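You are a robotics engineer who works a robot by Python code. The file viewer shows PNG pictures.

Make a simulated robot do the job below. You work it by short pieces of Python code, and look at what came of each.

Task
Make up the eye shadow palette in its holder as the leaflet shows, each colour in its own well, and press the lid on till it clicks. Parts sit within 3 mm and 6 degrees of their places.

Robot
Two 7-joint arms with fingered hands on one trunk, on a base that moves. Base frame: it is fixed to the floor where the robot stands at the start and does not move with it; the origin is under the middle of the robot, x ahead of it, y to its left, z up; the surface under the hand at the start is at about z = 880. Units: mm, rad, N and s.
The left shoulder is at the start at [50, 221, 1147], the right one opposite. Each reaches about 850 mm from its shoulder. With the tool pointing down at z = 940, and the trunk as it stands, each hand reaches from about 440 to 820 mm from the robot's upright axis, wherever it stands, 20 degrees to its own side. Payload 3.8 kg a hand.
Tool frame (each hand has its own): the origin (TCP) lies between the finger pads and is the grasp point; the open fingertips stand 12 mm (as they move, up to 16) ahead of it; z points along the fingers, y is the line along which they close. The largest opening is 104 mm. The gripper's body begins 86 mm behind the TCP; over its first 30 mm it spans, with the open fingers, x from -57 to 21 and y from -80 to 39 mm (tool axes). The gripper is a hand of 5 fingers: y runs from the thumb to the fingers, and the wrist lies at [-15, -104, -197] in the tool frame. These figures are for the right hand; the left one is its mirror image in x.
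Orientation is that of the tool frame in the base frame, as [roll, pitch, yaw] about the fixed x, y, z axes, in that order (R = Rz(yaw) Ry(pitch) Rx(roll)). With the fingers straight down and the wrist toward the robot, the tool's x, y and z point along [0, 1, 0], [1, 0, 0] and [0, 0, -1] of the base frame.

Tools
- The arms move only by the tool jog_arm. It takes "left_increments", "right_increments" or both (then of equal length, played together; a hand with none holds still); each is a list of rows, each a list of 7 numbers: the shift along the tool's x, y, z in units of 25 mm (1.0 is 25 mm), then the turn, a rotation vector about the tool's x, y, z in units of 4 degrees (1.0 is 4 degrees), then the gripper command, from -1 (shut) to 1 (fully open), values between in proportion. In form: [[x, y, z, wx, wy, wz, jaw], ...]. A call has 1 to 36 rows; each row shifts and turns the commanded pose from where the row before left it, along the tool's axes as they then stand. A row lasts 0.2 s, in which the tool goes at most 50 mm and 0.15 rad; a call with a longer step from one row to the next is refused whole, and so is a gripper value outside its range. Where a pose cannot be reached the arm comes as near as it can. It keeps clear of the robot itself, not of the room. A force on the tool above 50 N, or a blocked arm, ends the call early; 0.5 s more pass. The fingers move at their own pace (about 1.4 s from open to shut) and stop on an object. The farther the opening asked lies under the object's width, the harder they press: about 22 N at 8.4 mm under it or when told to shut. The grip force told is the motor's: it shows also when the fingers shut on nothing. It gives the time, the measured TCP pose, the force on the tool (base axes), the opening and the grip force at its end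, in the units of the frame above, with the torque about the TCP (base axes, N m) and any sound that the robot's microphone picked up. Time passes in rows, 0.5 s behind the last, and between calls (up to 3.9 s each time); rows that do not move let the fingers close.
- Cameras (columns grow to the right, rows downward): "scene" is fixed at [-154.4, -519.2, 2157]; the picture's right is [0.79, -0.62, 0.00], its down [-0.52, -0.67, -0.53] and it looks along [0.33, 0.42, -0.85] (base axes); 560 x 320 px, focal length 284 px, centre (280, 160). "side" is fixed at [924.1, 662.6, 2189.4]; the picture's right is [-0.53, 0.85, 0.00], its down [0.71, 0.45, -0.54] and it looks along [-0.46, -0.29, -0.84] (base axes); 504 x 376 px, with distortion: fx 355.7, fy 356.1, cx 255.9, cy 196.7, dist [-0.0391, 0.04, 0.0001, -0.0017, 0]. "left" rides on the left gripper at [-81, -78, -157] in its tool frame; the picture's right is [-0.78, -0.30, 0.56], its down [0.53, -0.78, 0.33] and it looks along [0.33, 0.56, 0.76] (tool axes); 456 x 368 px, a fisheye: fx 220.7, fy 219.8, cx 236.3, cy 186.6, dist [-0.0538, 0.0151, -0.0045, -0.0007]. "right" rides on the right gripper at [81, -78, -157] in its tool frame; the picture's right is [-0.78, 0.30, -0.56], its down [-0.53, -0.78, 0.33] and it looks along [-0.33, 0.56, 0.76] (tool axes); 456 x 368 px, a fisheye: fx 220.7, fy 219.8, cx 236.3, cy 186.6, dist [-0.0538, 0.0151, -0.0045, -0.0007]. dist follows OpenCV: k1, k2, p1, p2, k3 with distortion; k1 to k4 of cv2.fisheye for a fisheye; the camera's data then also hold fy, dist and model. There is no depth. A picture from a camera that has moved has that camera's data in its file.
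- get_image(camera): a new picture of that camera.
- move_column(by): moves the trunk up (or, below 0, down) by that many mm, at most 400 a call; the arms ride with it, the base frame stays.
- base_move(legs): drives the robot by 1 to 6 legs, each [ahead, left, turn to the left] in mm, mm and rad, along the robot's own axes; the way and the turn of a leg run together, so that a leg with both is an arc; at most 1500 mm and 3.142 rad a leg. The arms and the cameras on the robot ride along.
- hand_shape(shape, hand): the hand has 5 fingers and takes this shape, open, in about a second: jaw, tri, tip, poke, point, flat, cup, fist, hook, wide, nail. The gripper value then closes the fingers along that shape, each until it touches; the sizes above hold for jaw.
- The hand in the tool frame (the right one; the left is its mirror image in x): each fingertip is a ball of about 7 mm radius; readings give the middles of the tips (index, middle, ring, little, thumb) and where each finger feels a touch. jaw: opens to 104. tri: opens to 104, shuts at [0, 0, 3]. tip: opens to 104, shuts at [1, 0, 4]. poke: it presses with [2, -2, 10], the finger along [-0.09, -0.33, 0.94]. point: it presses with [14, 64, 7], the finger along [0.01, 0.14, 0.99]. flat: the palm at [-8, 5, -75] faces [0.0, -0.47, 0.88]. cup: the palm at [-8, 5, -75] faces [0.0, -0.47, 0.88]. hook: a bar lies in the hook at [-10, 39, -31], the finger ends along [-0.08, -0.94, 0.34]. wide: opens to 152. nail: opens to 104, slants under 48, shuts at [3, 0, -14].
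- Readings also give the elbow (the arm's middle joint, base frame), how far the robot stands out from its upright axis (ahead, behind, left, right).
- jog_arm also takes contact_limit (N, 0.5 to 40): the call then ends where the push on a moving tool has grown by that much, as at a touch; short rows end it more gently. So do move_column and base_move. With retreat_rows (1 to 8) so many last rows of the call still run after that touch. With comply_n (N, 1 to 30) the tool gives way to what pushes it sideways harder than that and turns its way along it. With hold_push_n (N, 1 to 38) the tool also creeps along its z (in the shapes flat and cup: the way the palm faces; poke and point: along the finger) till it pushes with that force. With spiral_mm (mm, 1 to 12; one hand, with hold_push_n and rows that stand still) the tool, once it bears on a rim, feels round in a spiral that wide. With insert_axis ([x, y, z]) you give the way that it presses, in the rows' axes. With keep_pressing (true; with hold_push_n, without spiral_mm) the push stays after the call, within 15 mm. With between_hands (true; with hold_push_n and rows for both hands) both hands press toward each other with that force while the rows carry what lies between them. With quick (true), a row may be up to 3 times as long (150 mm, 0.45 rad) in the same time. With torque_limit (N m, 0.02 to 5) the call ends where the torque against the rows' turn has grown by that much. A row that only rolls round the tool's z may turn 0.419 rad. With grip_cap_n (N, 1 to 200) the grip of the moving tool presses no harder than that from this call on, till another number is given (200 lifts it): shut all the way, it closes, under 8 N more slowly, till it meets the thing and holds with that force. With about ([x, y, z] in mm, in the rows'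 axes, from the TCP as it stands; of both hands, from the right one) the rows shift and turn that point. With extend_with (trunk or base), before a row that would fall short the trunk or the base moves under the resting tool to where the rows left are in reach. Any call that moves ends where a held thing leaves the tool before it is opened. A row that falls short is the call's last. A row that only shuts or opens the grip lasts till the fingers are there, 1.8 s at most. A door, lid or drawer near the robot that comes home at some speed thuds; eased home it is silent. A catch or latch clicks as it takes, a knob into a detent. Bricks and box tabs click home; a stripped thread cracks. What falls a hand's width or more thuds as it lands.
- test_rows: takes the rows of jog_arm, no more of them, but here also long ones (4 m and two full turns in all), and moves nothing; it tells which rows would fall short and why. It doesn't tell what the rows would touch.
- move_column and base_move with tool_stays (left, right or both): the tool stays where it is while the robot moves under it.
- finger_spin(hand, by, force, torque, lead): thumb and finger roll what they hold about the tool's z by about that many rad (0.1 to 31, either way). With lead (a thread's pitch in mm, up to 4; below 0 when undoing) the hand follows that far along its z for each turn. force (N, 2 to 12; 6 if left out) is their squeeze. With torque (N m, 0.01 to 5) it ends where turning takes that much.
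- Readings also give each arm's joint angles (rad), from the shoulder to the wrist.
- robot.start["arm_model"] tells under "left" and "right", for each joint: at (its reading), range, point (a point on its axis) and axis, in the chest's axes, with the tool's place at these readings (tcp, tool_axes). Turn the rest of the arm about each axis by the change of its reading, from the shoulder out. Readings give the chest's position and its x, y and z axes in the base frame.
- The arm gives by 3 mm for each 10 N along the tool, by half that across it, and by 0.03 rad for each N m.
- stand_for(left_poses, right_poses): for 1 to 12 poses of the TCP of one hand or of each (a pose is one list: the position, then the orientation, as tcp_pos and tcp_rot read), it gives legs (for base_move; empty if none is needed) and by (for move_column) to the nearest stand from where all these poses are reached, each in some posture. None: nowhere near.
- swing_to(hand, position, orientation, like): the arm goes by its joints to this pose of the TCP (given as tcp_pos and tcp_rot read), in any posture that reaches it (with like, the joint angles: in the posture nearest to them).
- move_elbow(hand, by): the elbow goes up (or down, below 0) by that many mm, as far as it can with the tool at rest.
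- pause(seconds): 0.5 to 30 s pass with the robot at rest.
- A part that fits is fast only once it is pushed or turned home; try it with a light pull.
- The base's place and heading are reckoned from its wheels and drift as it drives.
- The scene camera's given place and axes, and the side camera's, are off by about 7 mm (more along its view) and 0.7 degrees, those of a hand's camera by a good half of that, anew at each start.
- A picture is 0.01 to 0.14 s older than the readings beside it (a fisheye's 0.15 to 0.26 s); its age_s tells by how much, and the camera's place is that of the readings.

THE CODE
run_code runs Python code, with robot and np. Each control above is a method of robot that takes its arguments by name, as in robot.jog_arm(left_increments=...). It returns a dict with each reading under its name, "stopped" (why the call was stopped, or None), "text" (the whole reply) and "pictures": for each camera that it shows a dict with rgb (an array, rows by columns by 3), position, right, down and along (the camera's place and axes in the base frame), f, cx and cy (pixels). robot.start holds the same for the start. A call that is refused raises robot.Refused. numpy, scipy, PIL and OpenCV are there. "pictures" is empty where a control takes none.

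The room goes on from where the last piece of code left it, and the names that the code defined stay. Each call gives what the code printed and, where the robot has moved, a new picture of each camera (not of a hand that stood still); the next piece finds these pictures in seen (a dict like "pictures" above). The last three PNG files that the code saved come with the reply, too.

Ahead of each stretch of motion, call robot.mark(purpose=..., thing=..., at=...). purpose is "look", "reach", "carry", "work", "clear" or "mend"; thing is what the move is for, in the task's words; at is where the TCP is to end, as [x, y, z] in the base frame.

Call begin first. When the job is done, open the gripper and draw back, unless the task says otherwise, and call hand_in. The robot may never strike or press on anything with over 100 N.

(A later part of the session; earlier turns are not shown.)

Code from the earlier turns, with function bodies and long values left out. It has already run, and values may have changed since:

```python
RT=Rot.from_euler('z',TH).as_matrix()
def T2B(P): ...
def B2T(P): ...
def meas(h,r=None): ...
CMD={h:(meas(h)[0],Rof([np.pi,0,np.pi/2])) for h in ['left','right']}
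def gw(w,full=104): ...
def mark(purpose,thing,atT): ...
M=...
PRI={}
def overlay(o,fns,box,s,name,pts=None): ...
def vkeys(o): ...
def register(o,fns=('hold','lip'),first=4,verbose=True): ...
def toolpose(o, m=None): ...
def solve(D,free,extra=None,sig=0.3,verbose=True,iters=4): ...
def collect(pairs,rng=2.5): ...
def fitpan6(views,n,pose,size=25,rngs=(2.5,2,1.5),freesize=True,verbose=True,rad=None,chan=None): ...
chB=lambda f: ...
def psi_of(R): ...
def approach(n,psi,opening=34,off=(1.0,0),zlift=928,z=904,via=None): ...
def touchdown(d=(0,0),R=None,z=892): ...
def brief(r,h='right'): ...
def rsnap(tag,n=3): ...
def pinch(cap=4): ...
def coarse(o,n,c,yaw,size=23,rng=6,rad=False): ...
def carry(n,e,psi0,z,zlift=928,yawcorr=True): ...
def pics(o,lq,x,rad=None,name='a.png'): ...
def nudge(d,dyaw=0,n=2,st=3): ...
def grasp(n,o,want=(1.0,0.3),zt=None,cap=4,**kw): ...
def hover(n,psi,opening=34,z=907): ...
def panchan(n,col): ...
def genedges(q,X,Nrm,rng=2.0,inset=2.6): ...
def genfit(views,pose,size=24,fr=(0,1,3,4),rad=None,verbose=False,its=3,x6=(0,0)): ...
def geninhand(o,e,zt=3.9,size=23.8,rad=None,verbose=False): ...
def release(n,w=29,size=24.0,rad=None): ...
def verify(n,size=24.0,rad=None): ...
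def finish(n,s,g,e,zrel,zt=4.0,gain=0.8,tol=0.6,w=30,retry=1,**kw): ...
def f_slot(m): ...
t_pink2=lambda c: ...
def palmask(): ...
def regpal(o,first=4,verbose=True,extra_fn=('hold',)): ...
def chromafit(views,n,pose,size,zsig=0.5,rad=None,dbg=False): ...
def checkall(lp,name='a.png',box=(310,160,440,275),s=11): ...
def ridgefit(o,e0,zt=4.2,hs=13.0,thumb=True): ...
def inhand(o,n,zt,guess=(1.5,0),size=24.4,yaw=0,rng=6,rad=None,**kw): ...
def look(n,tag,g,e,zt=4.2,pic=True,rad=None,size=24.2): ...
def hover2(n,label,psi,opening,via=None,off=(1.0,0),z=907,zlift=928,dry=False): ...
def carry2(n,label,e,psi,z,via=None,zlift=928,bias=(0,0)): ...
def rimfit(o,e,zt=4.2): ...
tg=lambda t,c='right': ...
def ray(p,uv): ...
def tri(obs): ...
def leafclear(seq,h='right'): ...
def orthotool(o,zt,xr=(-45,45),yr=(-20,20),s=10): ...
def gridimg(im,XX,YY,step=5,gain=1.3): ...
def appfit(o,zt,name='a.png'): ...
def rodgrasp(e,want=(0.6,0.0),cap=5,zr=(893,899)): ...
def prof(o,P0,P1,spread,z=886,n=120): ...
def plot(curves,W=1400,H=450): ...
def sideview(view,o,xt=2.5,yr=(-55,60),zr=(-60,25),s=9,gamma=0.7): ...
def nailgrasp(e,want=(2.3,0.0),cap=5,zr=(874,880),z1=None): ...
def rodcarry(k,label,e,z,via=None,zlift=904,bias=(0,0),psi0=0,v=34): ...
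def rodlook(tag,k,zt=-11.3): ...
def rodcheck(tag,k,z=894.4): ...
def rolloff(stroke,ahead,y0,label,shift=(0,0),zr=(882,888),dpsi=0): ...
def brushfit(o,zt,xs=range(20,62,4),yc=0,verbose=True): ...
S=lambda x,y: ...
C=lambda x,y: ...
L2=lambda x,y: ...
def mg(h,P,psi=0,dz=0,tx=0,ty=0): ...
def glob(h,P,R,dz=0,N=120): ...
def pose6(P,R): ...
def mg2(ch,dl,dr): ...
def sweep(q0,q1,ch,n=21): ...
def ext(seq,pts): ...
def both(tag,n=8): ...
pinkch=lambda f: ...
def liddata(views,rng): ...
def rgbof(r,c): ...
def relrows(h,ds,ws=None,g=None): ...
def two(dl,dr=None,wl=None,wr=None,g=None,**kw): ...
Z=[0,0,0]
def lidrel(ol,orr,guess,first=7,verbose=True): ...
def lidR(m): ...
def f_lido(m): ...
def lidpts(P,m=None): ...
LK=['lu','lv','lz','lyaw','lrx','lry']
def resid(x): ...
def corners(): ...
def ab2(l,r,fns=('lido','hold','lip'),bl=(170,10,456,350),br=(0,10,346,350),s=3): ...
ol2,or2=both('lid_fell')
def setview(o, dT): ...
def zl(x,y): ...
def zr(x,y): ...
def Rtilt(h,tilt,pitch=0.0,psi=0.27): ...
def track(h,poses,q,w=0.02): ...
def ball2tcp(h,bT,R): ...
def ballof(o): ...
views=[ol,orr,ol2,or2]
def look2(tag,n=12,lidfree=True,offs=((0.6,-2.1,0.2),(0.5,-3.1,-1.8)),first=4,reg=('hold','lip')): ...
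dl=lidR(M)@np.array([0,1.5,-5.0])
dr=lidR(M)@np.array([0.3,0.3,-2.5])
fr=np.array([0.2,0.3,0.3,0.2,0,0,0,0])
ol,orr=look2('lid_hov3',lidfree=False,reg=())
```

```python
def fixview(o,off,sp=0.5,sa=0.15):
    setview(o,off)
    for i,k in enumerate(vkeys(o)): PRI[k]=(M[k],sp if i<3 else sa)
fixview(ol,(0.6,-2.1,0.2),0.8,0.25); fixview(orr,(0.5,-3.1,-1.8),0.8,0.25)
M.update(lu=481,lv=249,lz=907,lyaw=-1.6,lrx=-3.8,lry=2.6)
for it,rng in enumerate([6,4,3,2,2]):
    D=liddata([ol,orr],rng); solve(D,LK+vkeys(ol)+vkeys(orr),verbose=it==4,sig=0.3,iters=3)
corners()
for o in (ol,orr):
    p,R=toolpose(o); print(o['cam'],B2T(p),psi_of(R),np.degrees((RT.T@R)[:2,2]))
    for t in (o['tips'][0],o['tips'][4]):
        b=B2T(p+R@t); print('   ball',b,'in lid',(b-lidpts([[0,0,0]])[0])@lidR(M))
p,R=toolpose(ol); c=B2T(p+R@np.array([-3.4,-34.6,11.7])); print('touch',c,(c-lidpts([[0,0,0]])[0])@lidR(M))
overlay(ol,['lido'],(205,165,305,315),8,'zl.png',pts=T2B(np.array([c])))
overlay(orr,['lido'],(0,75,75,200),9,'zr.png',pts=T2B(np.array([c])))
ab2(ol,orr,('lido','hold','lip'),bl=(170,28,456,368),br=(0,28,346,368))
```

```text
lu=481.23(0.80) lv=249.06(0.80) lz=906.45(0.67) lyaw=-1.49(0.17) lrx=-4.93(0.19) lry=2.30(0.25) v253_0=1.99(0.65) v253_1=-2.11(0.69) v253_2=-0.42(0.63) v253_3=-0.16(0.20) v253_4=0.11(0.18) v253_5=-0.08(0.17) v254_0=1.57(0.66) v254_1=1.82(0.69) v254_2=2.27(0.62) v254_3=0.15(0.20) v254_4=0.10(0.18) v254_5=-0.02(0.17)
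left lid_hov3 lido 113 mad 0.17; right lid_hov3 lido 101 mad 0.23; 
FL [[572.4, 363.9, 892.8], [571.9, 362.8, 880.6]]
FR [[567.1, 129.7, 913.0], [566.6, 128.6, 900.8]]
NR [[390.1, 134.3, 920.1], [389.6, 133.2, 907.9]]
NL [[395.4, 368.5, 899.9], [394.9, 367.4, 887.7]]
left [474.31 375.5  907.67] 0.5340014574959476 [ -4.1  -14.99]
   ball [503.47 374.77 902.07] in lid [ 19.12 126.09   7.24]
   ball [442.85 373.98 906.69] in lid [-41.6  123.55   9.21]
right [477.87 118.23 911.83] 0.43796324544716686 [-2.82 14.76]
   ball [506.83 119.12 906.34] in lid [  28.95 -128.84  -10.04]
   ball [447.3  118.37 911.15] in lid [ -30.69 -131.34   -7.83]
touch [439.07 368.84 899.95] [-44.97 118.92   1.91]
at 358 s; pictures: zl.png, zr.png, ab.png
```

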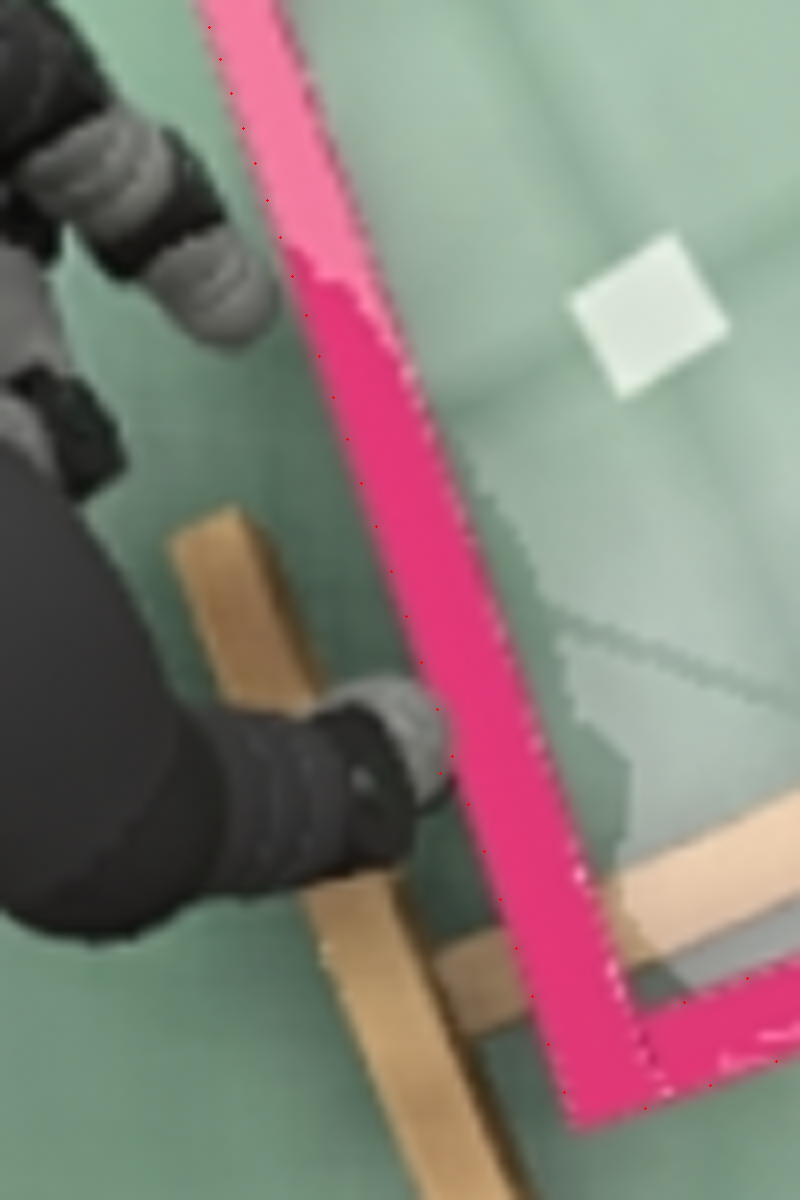

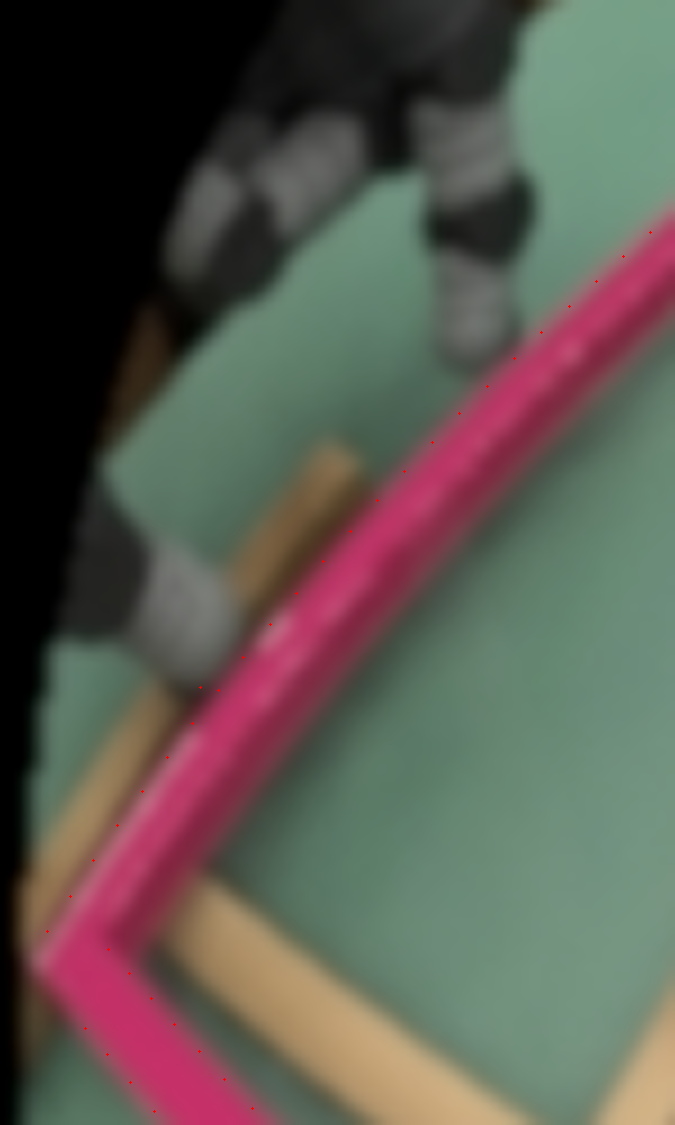

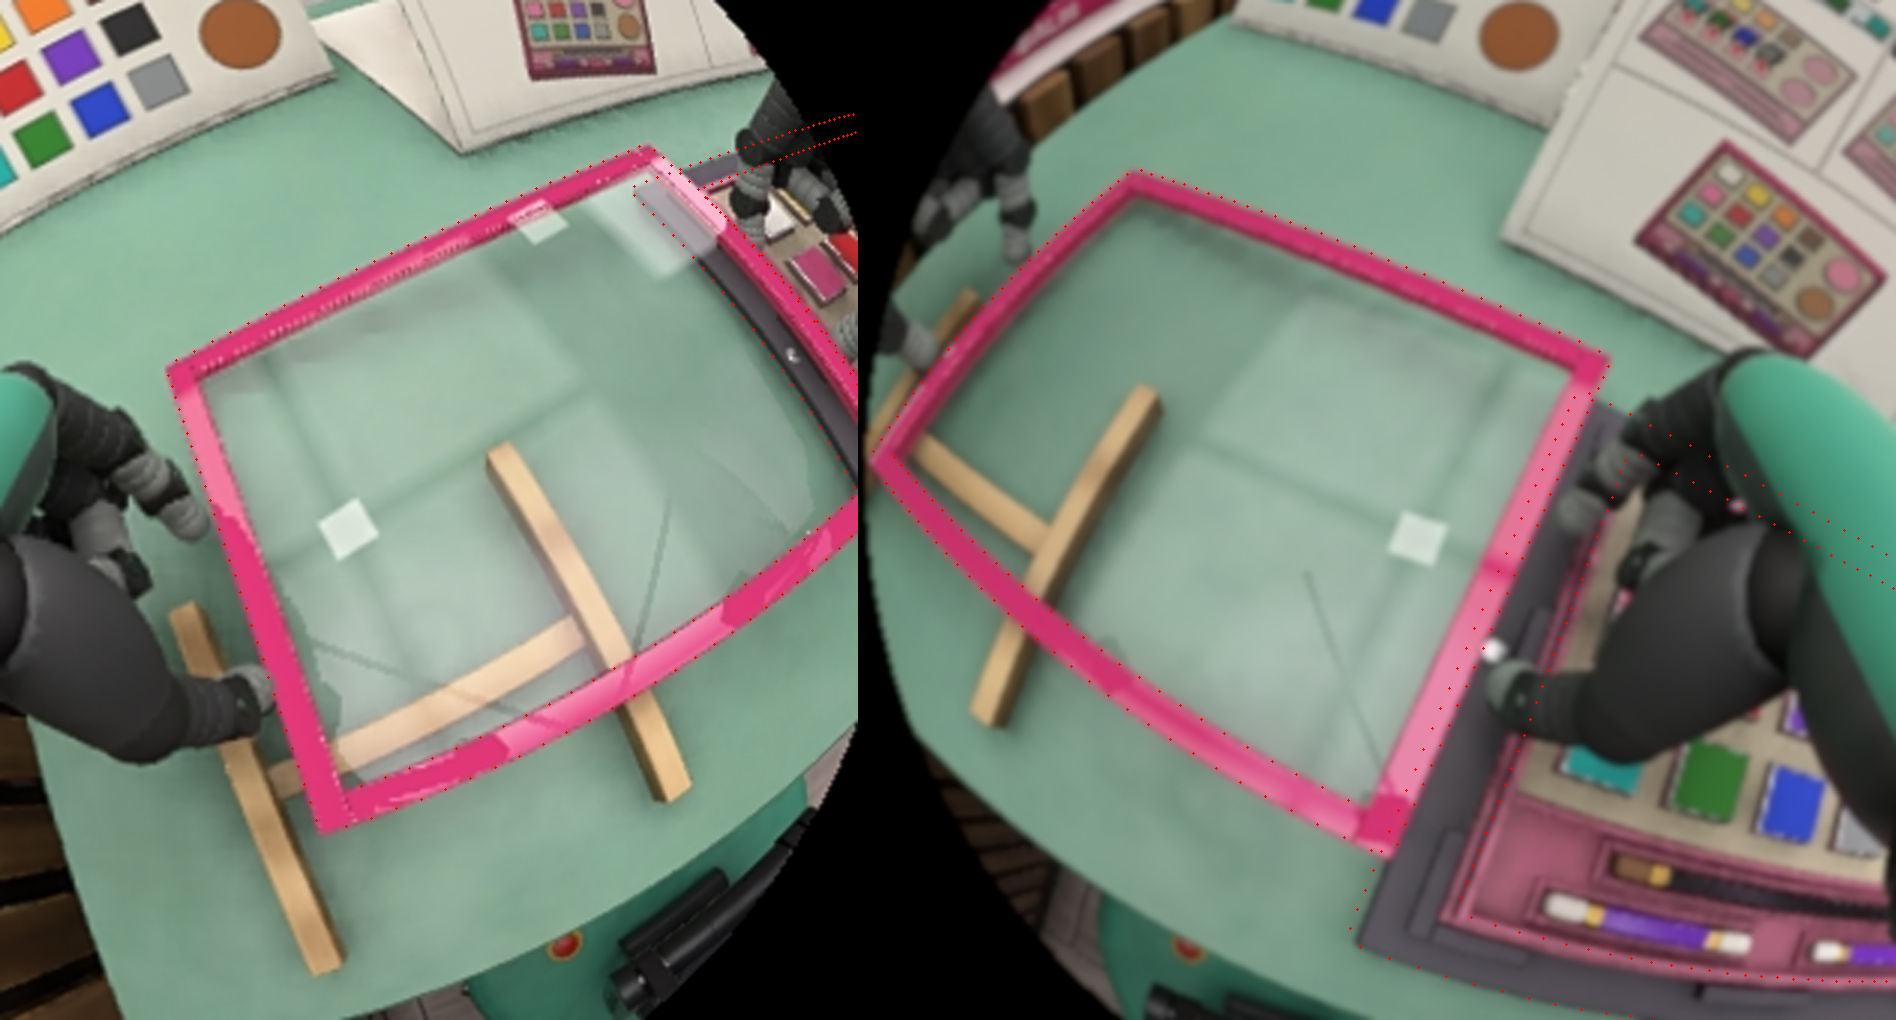

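```python
dl=[[0,0,1.8],[0,0,1.9],[0.5,1.0,1.6],[1,2.2,0.2],[1,1.3,-1.8],[0.5,0,-3.2],[0,0,-2.6],Z,Z,Z]
dr=[Z,Z,[0,0,-1],[0,0,-1.5],[0,0.3,-1.8],[0,0.2,-1.8],[0,0,-1.2],Z,Z,Z]
mark('mend','lid',B2T(meas('right')[0])+np.sum(dr,0))
r=two(dl,dr)
def look3(tag,guess=None,offs=((0.6,-2.1,0.2),(0.5,-3.1,-1.8)),first=6,sp=0.8):
    l,r_=both(tag,12); fixview(l,offs[0],sp,0.25); fixview(r_,offs[1],sp,0.25)
    if guess: M.update(zip(LK,guess))
    for it,rng in enumerate([first,4,3,2,2]):
        D=liddata([l,r_],rng); solve(D,LK+vkeys(l)+vkeys(r_),verbose=it==4,sig=0.3,iters=3)
    corners()
    for o in (l,r_):
        p,R=toolpose(o); print(o['cam'],B2T(p),'psi %.2f'%psi_of(R),np.degrees((RT.T@R)[:2,2]))
        for t in (o['tips'][0],o['tips'][4]):
            b=B2T(p+R@t); print('   ball',b,'in lid',(b-lidpts([[0,0,0]])[0])@lidR(M))
    return l,r_
ol,orr=look3('lid_hov4',(481,249,901.7,-1.5,-1.5,3.6))
ab2(ol,orr,('lido','hold','lip'),bl=(170,28,456,368),br=(0,28,346,368))
```

```text
t 359.8 stopped None
left T [477.8 383.1 904.2] psi 0.5 ztilt [ -3.8 -14.9] err [0. 0. 0.] [-0.04  0.3  -0.17] F [-0.1  0.3  4.7] M [ 0.01  0.17 -0.02] w 44.4 gf 0.0
   tips [[-0.1, 29.5, 3.5], [9.0, -4.1, -46.8], [24.8, -6.5, -54.7], [37.0, -8.4, -62.6], [0.5, -29.8, 2.7]] q [1.072, 1.072, -1.531, 1.695, -2.089, 0.592, -2.346]
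right T [479.  123.1 906.9] psi 0.5 ztilt [-3.1 14.8] err [0. 0. 0.] [-0.   -0.41 -0.1 ] F [-0.   0.3 -1. ] M [-0.01  0.02  0.01] w 42.2 gf 0.1
   tips [[-0.4, 29.2, 4.1], [-9.3, -3.8, -46.8], [-24.4, -6.5, -55.8], [-37.0, -8.3, -61.8], [-0.2, -30.5, 2.2]] q [0.337, 0.391, -0.731, 1.836, 0.175, -1.248, 1.023]
    left_mean force: [0.38, 0.26, 5.04] | left_touch: [-, -, -, -, [6.4, -33.1, 10.6]] | right_mean force: [-0.04, 0.03, -0.28] | left joints allow a turn about the tool's z of: [0.175, -2.793] | right joints allow a turn about the tool's z of: [1.396, -3.665]
lu=482.79(0.80) lv=250.26(0.80) lz=901.49(0.68) lyaw=-1.51(0.17) lrx=-1.51(0.19) lry=3.77(0.26) v255_0=2.21(0.65) v255_1=-2.38(0.70) v255_2=0.05(0.63) v255_3=-0.07(0.20) v255_4=-0.02(0.18) v255_5=-0.12(0.17) v256_0=1.34(0.66) v256_1=1.86(0.69) v256_2=1.73(0.63) v256_3=0.07(0.20) v256_4=-0.01(0.18) v256_5=-0.06(0.17)
left lid_hov4 lido 104 mad 0.18; right lid_hov4 lido 96 mad 0.18; 
FL [[574.1, 365.4, 892.6], [573.2, 365.1, 880.4]]
FR [[568.3, 130.4, 898.8], [567.5, 130.1, 886.6]]
NR [[391.5, 135.1, 910.4], [390.7, 134.8, 898.2]]
NL [[397.3, 370.1, 904.2], [396.5, 369.8, 892.0]]
left [479.46 382.73 904.07] psi 0.66 [ -3.91 -14.9 ]
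   ball [508.64 382.06 898.55] in lid [ 22.51 132.43   2.04]
   ball [449.54 382.17 903.54] in lid [-36.77 130.95   3.09]
right [479.47 120.74 903.9 ] psi 0.55 [-3.   14.78]
   ball [508.42 121.69 898.33] in lid [  29.15 -127.77   -4.62]
   ball [448.9  120.82 903.3 ] in lid [ -30.52 -130.24   -3.64]
at 360 s; pictures: scene, right, left, side, ab.png
```

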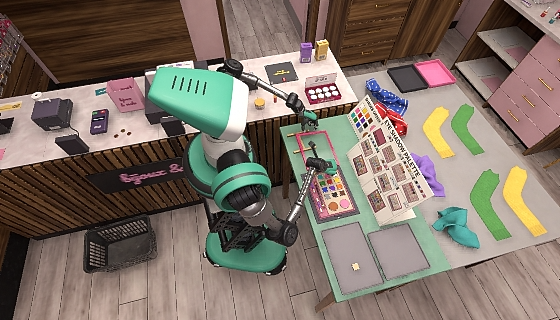

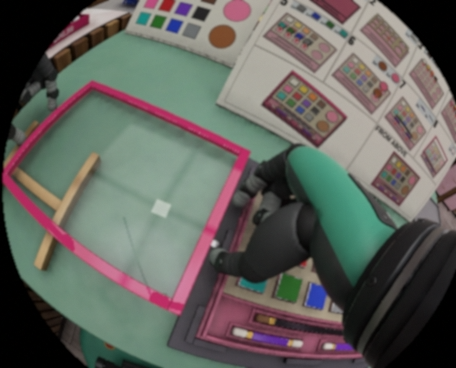

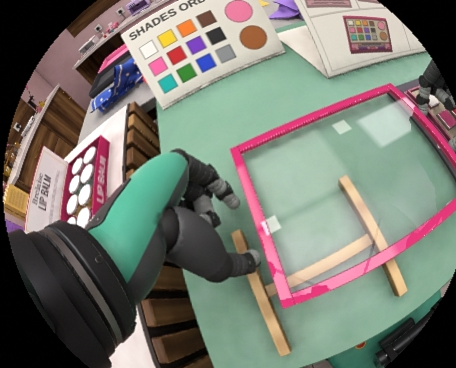

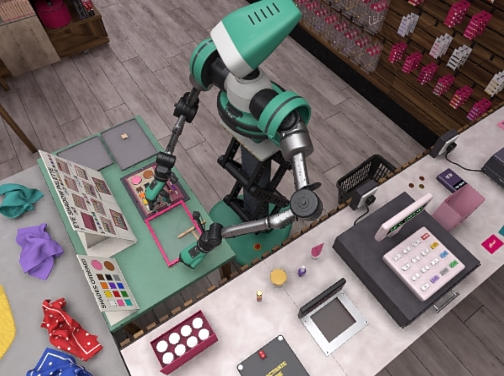

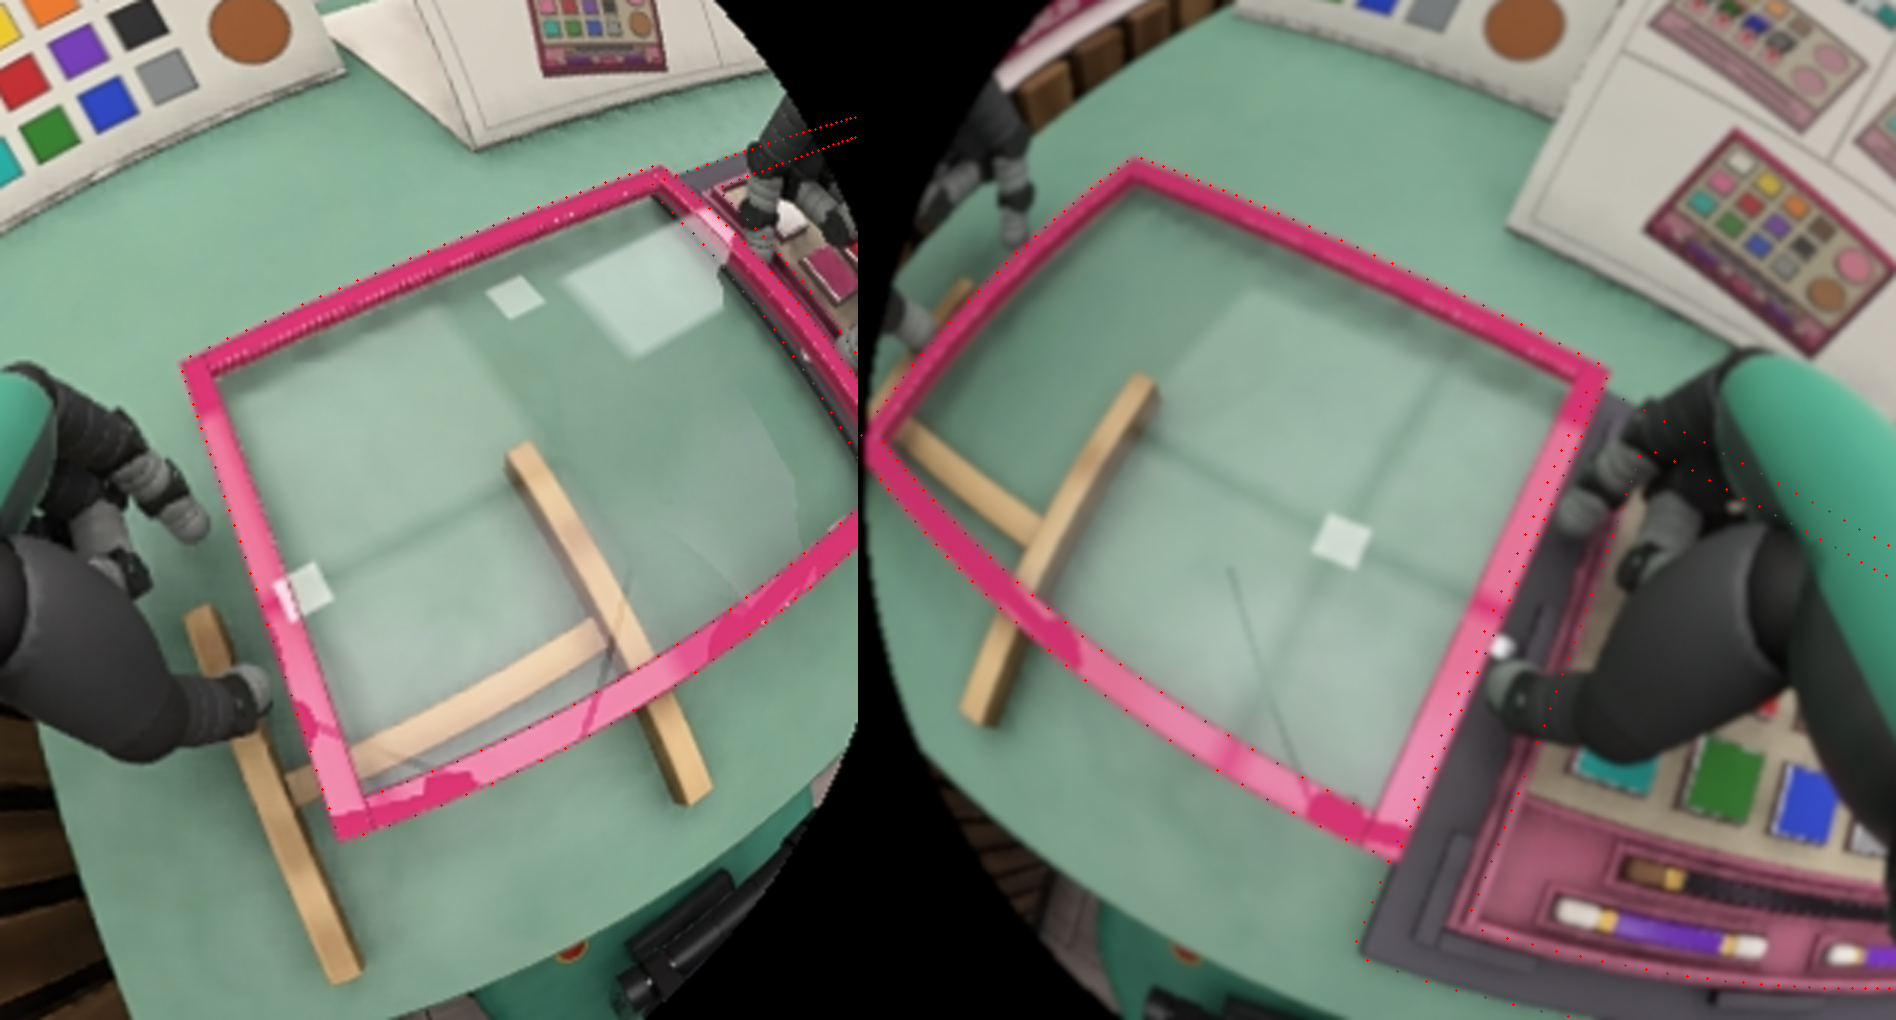

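```python
dl=[[0,0,2.2],[0.6,-2.0,0.2],[0.8,-2.4,0],[0.4,-1.2,-1.4],[0,-0.3,-1.5],Z,Z,Z]
dr=[Z,[0.4,-0.3,-0.4],[0.6,-0.4,-0.5],[0.6,-0.3,-0.5],[0.4,0,-0.4],Z,Z,Z]
mark('reach','lid',B2T(meas('right')[0])+np.sum(dr,0))
r=two(dl,dr)
ol,orr=look3('lid_hov5',offs=((1.2,-1.0,0),(0.5,-2.6,-2.4)),first=4)
overlay(ol,['lido'],(205,165,305,315),7,'zl.png')
```

```text
t 361.6 stopped None
left T [479.1 378.3 901.6] psi 0.5 ztilt [ -3.7 -14.9] err [0. 0. 0.] [-0.03  0.19 -0.14] F [-0.5  0.3  1.9] M [0.   0.04 0.  ] w 44.6 gf 0.1
   tips [[-0.1, 29.5, 3.5], [9.0, -4.1, -46.8], [24.8, -6.5, -54.7], [37.0, -8.4, -62.6], [0.5, -29.8, 2.7]] q [1.065, 1.061, -1.529, 1.698, -2.115, 0.595, -2.321]
right T [480.  124.3 904.3] psi 0.5 ztilt [-3.2 14.8] err [0. 0. 0.] [-0.06 -0.29 -0.13] F [-0.2 -0.2  0.1] M [ 0.01 -0.02  0.03] w 43.5 gf 0.1
   tips [[-0.4, 29.2, 4.1], [-9.3, -3.8, -46.8], [-24.4, -6.5, -55.8], [-37.0, -8.3, -61.8], [-0.2, -30.5, 2.2]] q [0.339, 0.389, -0.731, 1.827, 0.175, -1.244, 1.021]
    left_mean force: [0.2, 0.68, 0.65] | left_touch: [-, -, -, -, [-7.1, -30.6, 4.5]] | right_mean force: [0.4, -0.15, 0.4] | left joints allow a turn about the tool's z of: [0.175, -2.793] | right joints allow a turn about the tool's z of: [1.396, -3.665]
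lu=482.52(0.79) lv=248.66(0.79) lz=901.37(0.66) lyaw=-1.52(0.17) lrx=-1.66(0.19) lry=3.86(0.24) v257_0=0.92(0.64) v257_1=-1.77(0.69) v257_2=-0.64(0.62) v257_3=-0.07(0.20) v257_4=0.28(0.18) v257_5=0.05(0.17) v258_0=0.92(0.65) v258_1=1.57(0.68) v258_2=3.56(0.62) v258_3=0.12(0.20) v258_4=0.17(0.18) v258_5=-0.06(0.17)
left lid_hov5 lido 103 mad 0.19; right lid_hov5 lido 99 mad 0.19; 
FL [[573.8, 363.8, 892.0], [572.9, 363.5, 879.8]]
FR [[568.0, 128.8, 898.8], [567.2, 128.5, 886.6]]
NR [[391.3, 133.5, 910.7], [390.4, 133.2, 898.5]]
NL [[397.0, 368.5, 903.9], [396.2, 368.2, 891.7]]
left [479.62 376.46 900.98] psi 0.47 [ -3.93 -15.  ]
   ball [508.8  375.69 895.47] in lid [ 23.26 127.75  -0.63]
   ball [449.7  375.99 900.43] in lid [-36.03 126.46   0.3 ]
right [480.58 120.66 902.79] psi 0.42 [-2.93 14.61]
   ball [509.53 121.53 897.24] in lid [  30.58 -126.26   -5.74]
   ball [450.01 120.81 902.17] in lid [ -29.1  -128.59   -4.89]
at 362 s; pictures: scene, left, side, zl.png
```

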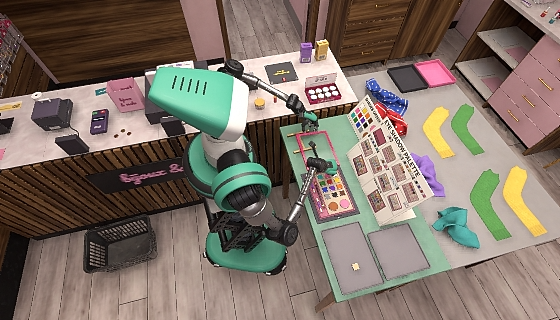

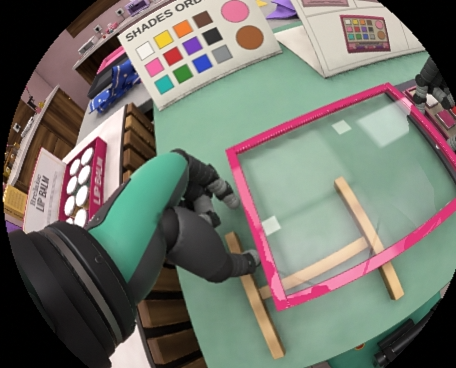

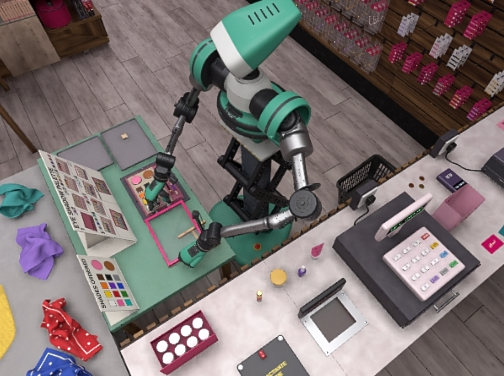

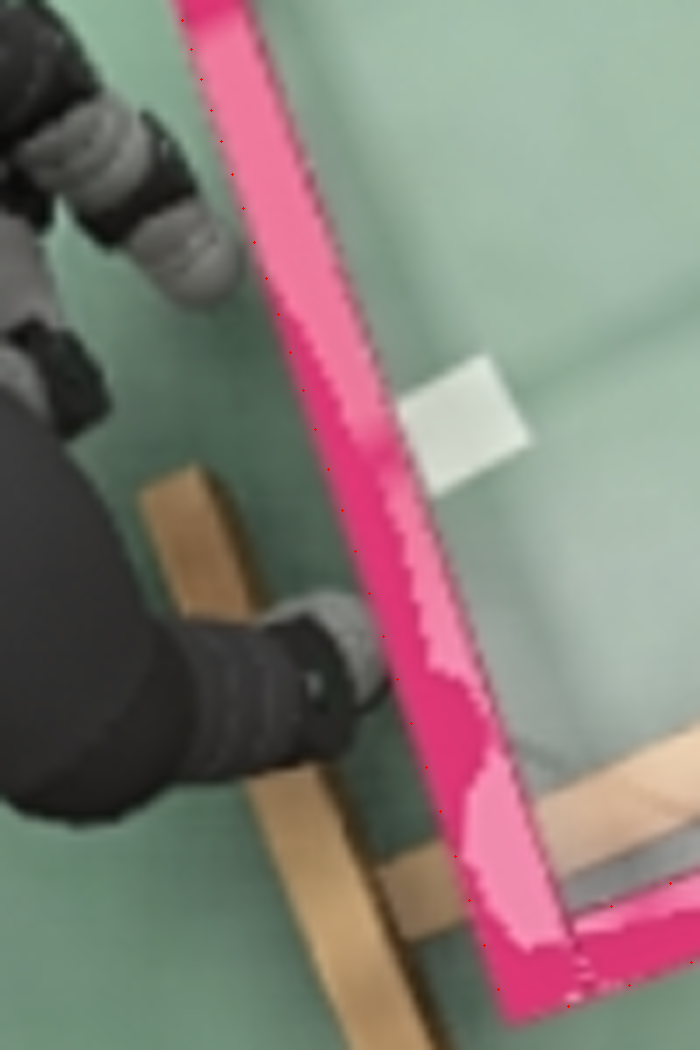

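```python
dl=[[0,-1.4,0],[0,-1.8,0],[0,-1.8,0],Z,[0.6,1.8,-0.3],[0.6,0,-1.7],[0.6,0,-2.0],[0.4,0,-1.8],Z,Z,Z]
dr=[[0,-1.2,0],[0,-1.4,0],[0,-1.2,0],Z,[0.3,0,-0.3],[0.3,0,-0.3],[0.3,0,-0.2],Z,Z,Z,Z]
mark('reach','lid',B2T(meas('right')[0])+np.sum(dr,0))
r=two(dl,dr,contact_limit=6)
ol,orr=look3('lid_down3',offs=((1.0,-1.5,-0.3),(0.5,-3.1,-1.8)),first=6)
ab2(ol,orr,('lido','hold','lip'),bl=(170,28,456,368),br=(0,28,346,368))
```

```text
t 364.0 stopped None
left T [481.2 373.8 895. ] psi 0.5 ztilt [ -3.7 -14.9] err [0. 0. 0.] [-0.03  0.19 -0.14] F [-0.  -0.7  0.8] M [-0.01  0.01 -0.02] w 44.1 gf 0.0
   tips [[-0.1, 29.5, 3.5], [9.0, -4.1, -46.8], [24.8, -6.5, -54.7], [37.0, -8.4, -62.6], [0.5, -29.8, 2.7]] q [1.054, 1.04, -1.531, 1.679, -2.133, 0.588, -2.311]
right T [480.3 118.4 904. ] psi 0.5 ztilt [-3.2 14.8] err [0. 0. 0.] [-0.06 -0.29 -0.13] F [ 0.3 -0.5  2.9] M [-0.01  0.07  0.03] w 42.5 gf 0.0
   tips [[-0.4, 29.2, 4.1], [-9.3, -3.8, -46.8], [-24.4, -6.5, -55.8], [-37.0, -8.3, -61.8], [-0.1, -29.2, 3.0]] q [0.335, 0.4, -0.723, 1.831, 0.185, -1.239, 1.014]
    left_mean force: [-0.06, -0.08, -0.15] | right_mean force: [0.77, -0.63, 2.62] | right_touch: [-, -, -, -, [-6.1, -31.6, 11.6]] | left joints allow a turn about the tool's z of: [0.175, -2.618] | right joints allow a turn about the tool's z of: [1.396, -3.665]
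lu=484.00(0.78) lv=244.22(0.80) lz=901.03(0.68) lyaw=-1.21(0.17) lrx=-1.56(0.19) lry=3.80(0.26) v259_0=1.87(0.66) v259_1=-1.97(0.70) v259_2=0.21(0.63) v259_3=-0.05(0.20) v259_4=0.11(0.18) v259_5=-0.11(0.17) v260_0=1.33(0.67) v260_1=1.51(0.68) v260_2=2.25(0.62) v260_3=0.07(0.20) v260_4=0.02(0.18) v260_5=0.05(0.17)
left lid_down3 lido 99 mad 0.21; right lid_down3 lido 97 mad 0.14; 
FL [[574.7, 359.8, 892.0], [573.8, 359.5, 879.8]]
FR [[570.1, 124.8, 898.4], [569.3, 124.5, 886.2]]
NR [[393.3, 128.6, 910.1], [392.5, 128.3, 897.9]]
NL [[397.9, 363.6, 903.7], [397.1, 363.3, 891.5]]
left [481.59 373.24 894.22] psi 0.57 [ -3.89 -14.9 ]
   ball [510.78 372.53 888.72] in lid [ 24.82 129.1   -7.18]
   ball [451.68 372.73 893.66] in lid [-34.47 128.01  -6.2 ]
right [481.55 115.5  901.98] psi 0.50 [-3.04 14.84]
   ball [510.49 116.42 896.39] in lid [  29.44 -127.08   -6.16]
   ball [452.23 115.92 900.6 ] in lid [ -28.95 -128.83   -5.87]
at 364 s; pictures: scene, right, left, side, ab.png
```

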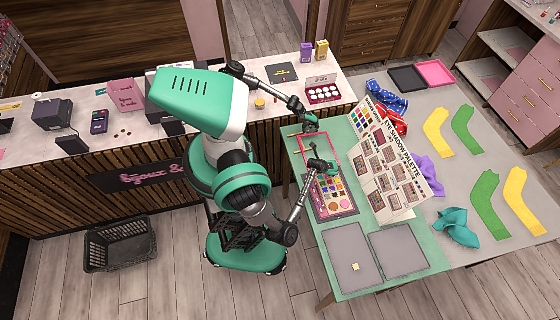

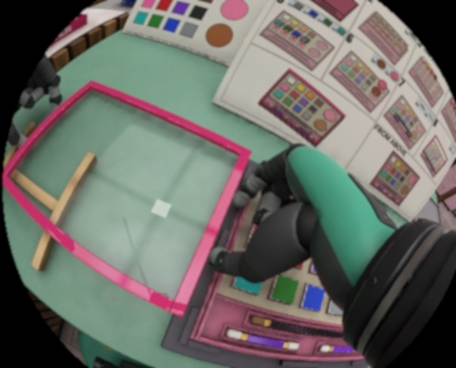

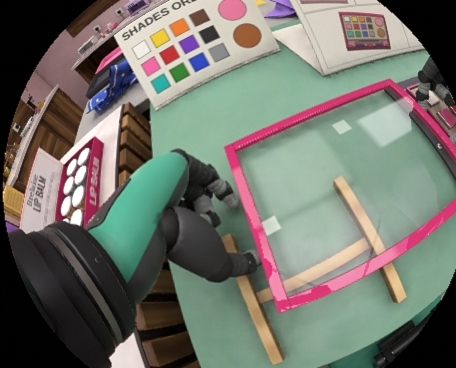

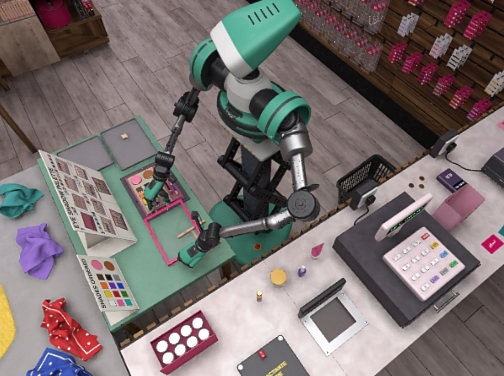

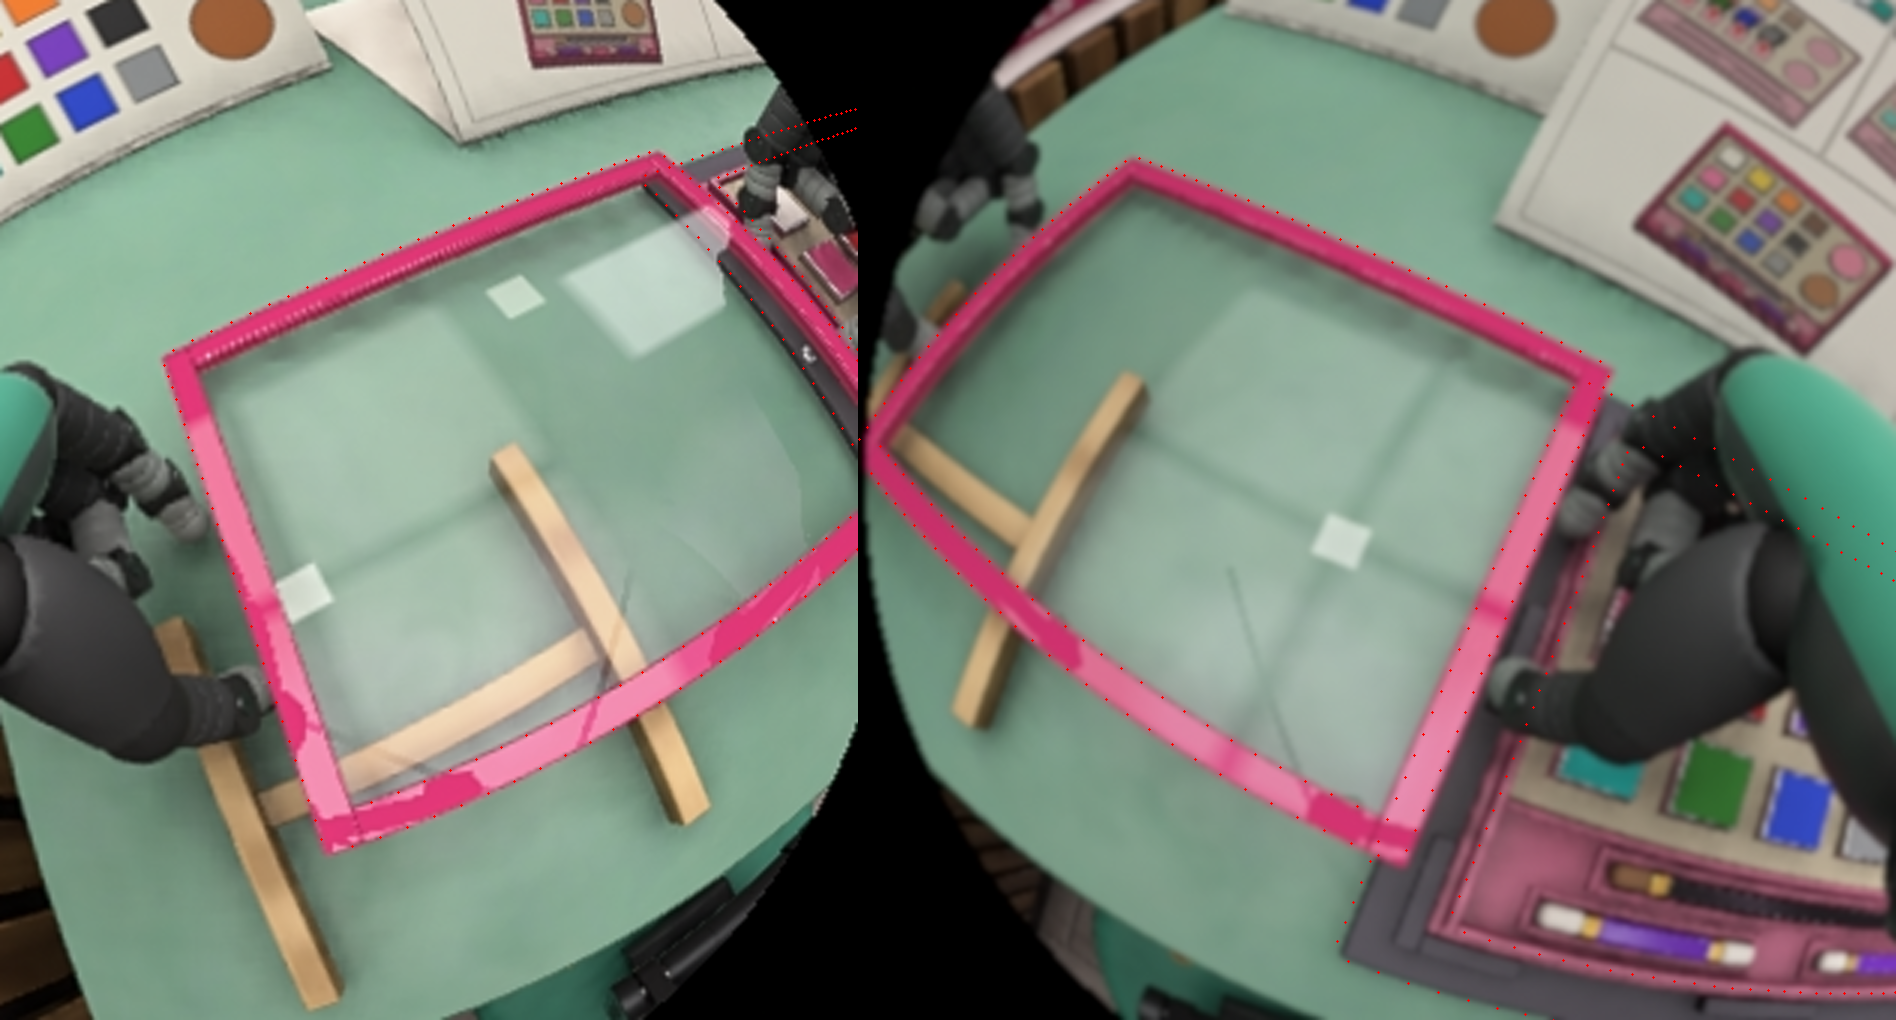

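```python
mark('reach','lid',B2T(meas('right')[0])+[0,4,0.7])
r=two([[0,-0.4,0],[0,-0.4,0]],[[0,0.8,0.7],[0,1.2,0]])
def aboutpt():
    mid=B2T(meas('left')[0]-meas('right')[0])/2+np.array([2.0,0,-3.4])
    return [float(x) for x in CMD['right'][1].T@T2B(mid)]
ab=aboutpt(); print(ab)
r=two([Z]*9,between_hands=True,hold_push_n=11,about=ab)
ol,orr=look3('lid_sq2',offs=((1.0,-1.5,-0.3),(0.5,-3.1,-1.8)),first=6)
ab2(ol,orr,('lido',),bl=(170,28,456,368),br=(0,28,346,368))
```

```text
t 364.7 stopped None
left T [480.9 373.9 894.5] psi 0.5 ztilt [ -3.7 -14.9] err [0. 0. 0.] [-0.03  0.19 -0.14] F [0.2 0.3 0.2] M [-0.01  0.02  0.  ] w 44.0 gf 0.0
   tips [[-0.1, 29.5, 3.5], [9.0, -4.1, -46.8], [24.8, -6.5, -54.7], [37.0, -8.4, -62.6], [0.5, -29.8, 2.7]] q [1.054, 1.04, -1.531, 1.681, -2.136, 0.588, -2.306]
right T [480.5 120.4 903.9] psi 0.4 ztilt [-3.1 14.8] err [0. 0. 0.] [-0.06 -0.29 -0.25] F [ 1.2 -1.   1.9] M [-0.01  0.02 -0.01] w 44.0 gf 0.1
   tips [[-0.4, 29.2, 4.1], [-9.3, -3.8, -46.8], [-24.4, -6.5, -55.8], [-37.0, -8.3, -61.8], [-0.7, -31.0, 3.3]] q [0.337, 0.394, -0.726, 1.829, 0.18, -1.241, 1.016]
    left_touch: [-, -, -, -, [-6.8, -29.8, 5.5]] | right_touch: [[6.8, 29.0, 5.8], -, -, -, [-4.3, -32.8, 10.8]] | left joints allow a turn about the tool's z of: [0.175, -2.618] | right joints allow a turn about the tool's z of: [1.396, -3.665]
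[120.32045664955957, 4.08024570075823, 40.478562702308594]
t 367.0 stopped None
left T [480.8 371.6 894.8] psi 0.8 ztilt [ -3.7 -14.4] err [0. 0. 0.] [0.48 0.26 0.08] F [-0.9 12.5  0.4] M [ 0.   -0.01 -0.04] w 44.2 gf 0.0
   tips [[-0.1, 29.5, 3.5], [9.0, -4.1, -46.8], [24.8, -6.5, -54.7], [37.0, -8.4, -62.6], [0.5, -30.2, 3.4]] q [1.052, 1.033, -1.527, 1.686, -2.157, 0.602, -2.286]
right T [482.9 123.3 904.3] psi 0.1 ztilt [-3.1 14.4] err [0. 0. 0.] [-0.52 -0.29 -0.53] F [  0.3 -12.6   2.4] M [-0.09  0.1  -0.09] w 44.4 gf 0.0
   tips [[0.1, 29.8, 4.2], [-9.3, -3.8, -46.8], [-24.4, -6.5, -55.8], [-37.0, -8.3, -61.8], [-0.7, -29.4, 3.9]] q [0.347, 0.379, -0.731, 1.815, 0.166, -1.257, 1.019]
    left_mean force: [2.95, 8.57, 0.2] | left_touch: [[-5.7, 29.2, 4.9], -, -, -, [-5.0, -30.3, 4.1]] | right_mean force: [-3.48, -8.81, 1.19] | right_touch: [[3.0, 30.7, 8.3], -, -, -, [1.1, -31.1, 7.3]] | left joints allow a turn about the tool's z of: [0.175, -2.618] | right joints allow a turn about the tool's z of: [1.396, -3.665]
lu=484.41(0.78) lv=244.64(0.79) lz=901.54(0.66) lyaw=-0.49(0.17) lrx=-1.77(0.19) lry=3.81(0.24) v261_0=1.47(0.65) v261_1=-1.95(0.69) v261_2=-0.17(0.62) v261_3=-0.06(0.20) v261_4=0.09(0.18) v261_5=-0.08(0.17) v262_0=1.46(0.66) v262_1=1.74(0.68) v262_2=2.73(0.62) v262_3=0.02(0.20) v262_4=0.15(0.18) v262_5=-0.02(0.17)
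left lid_sq2 lido 98 mad 0.19; right lid_sq2 lido 95 mad 0.14; 
FL [[573.6, 361.4, 892.0], [572.8, 361.0, 879.8]]
FR [[572.0, 126.4, 899.3], [571.2, 126.0, 887.1]]
NR [[395.3, 127.9, 911.1], [394.4, 127.5, 898.9]]
NL [[396.8, 362.9, 903.8], [396.0, 362.5, 891.6]]
left [481.22 368.9  894.05] psi 0.70 [ -3.83 -14.54]
   ball [510.41 368.28 888.57] in lid [ 25.75 124.14  -7.45]
   ball [450.86 368.15 892.83] in lid [-33.94 123.5   -7.17]
right [482.68 119.72 902.98] psi -0.15 [-2.9  14.08]
   ball [512.22 120.77 897.37] in lid [  29.08 -123.5    -6.06]
   ball [453.11 120.07 900.59] in lid [ -30.11 -124.68   -6.81]
at 367 s; pictures: scene, right, side, ab.png
```

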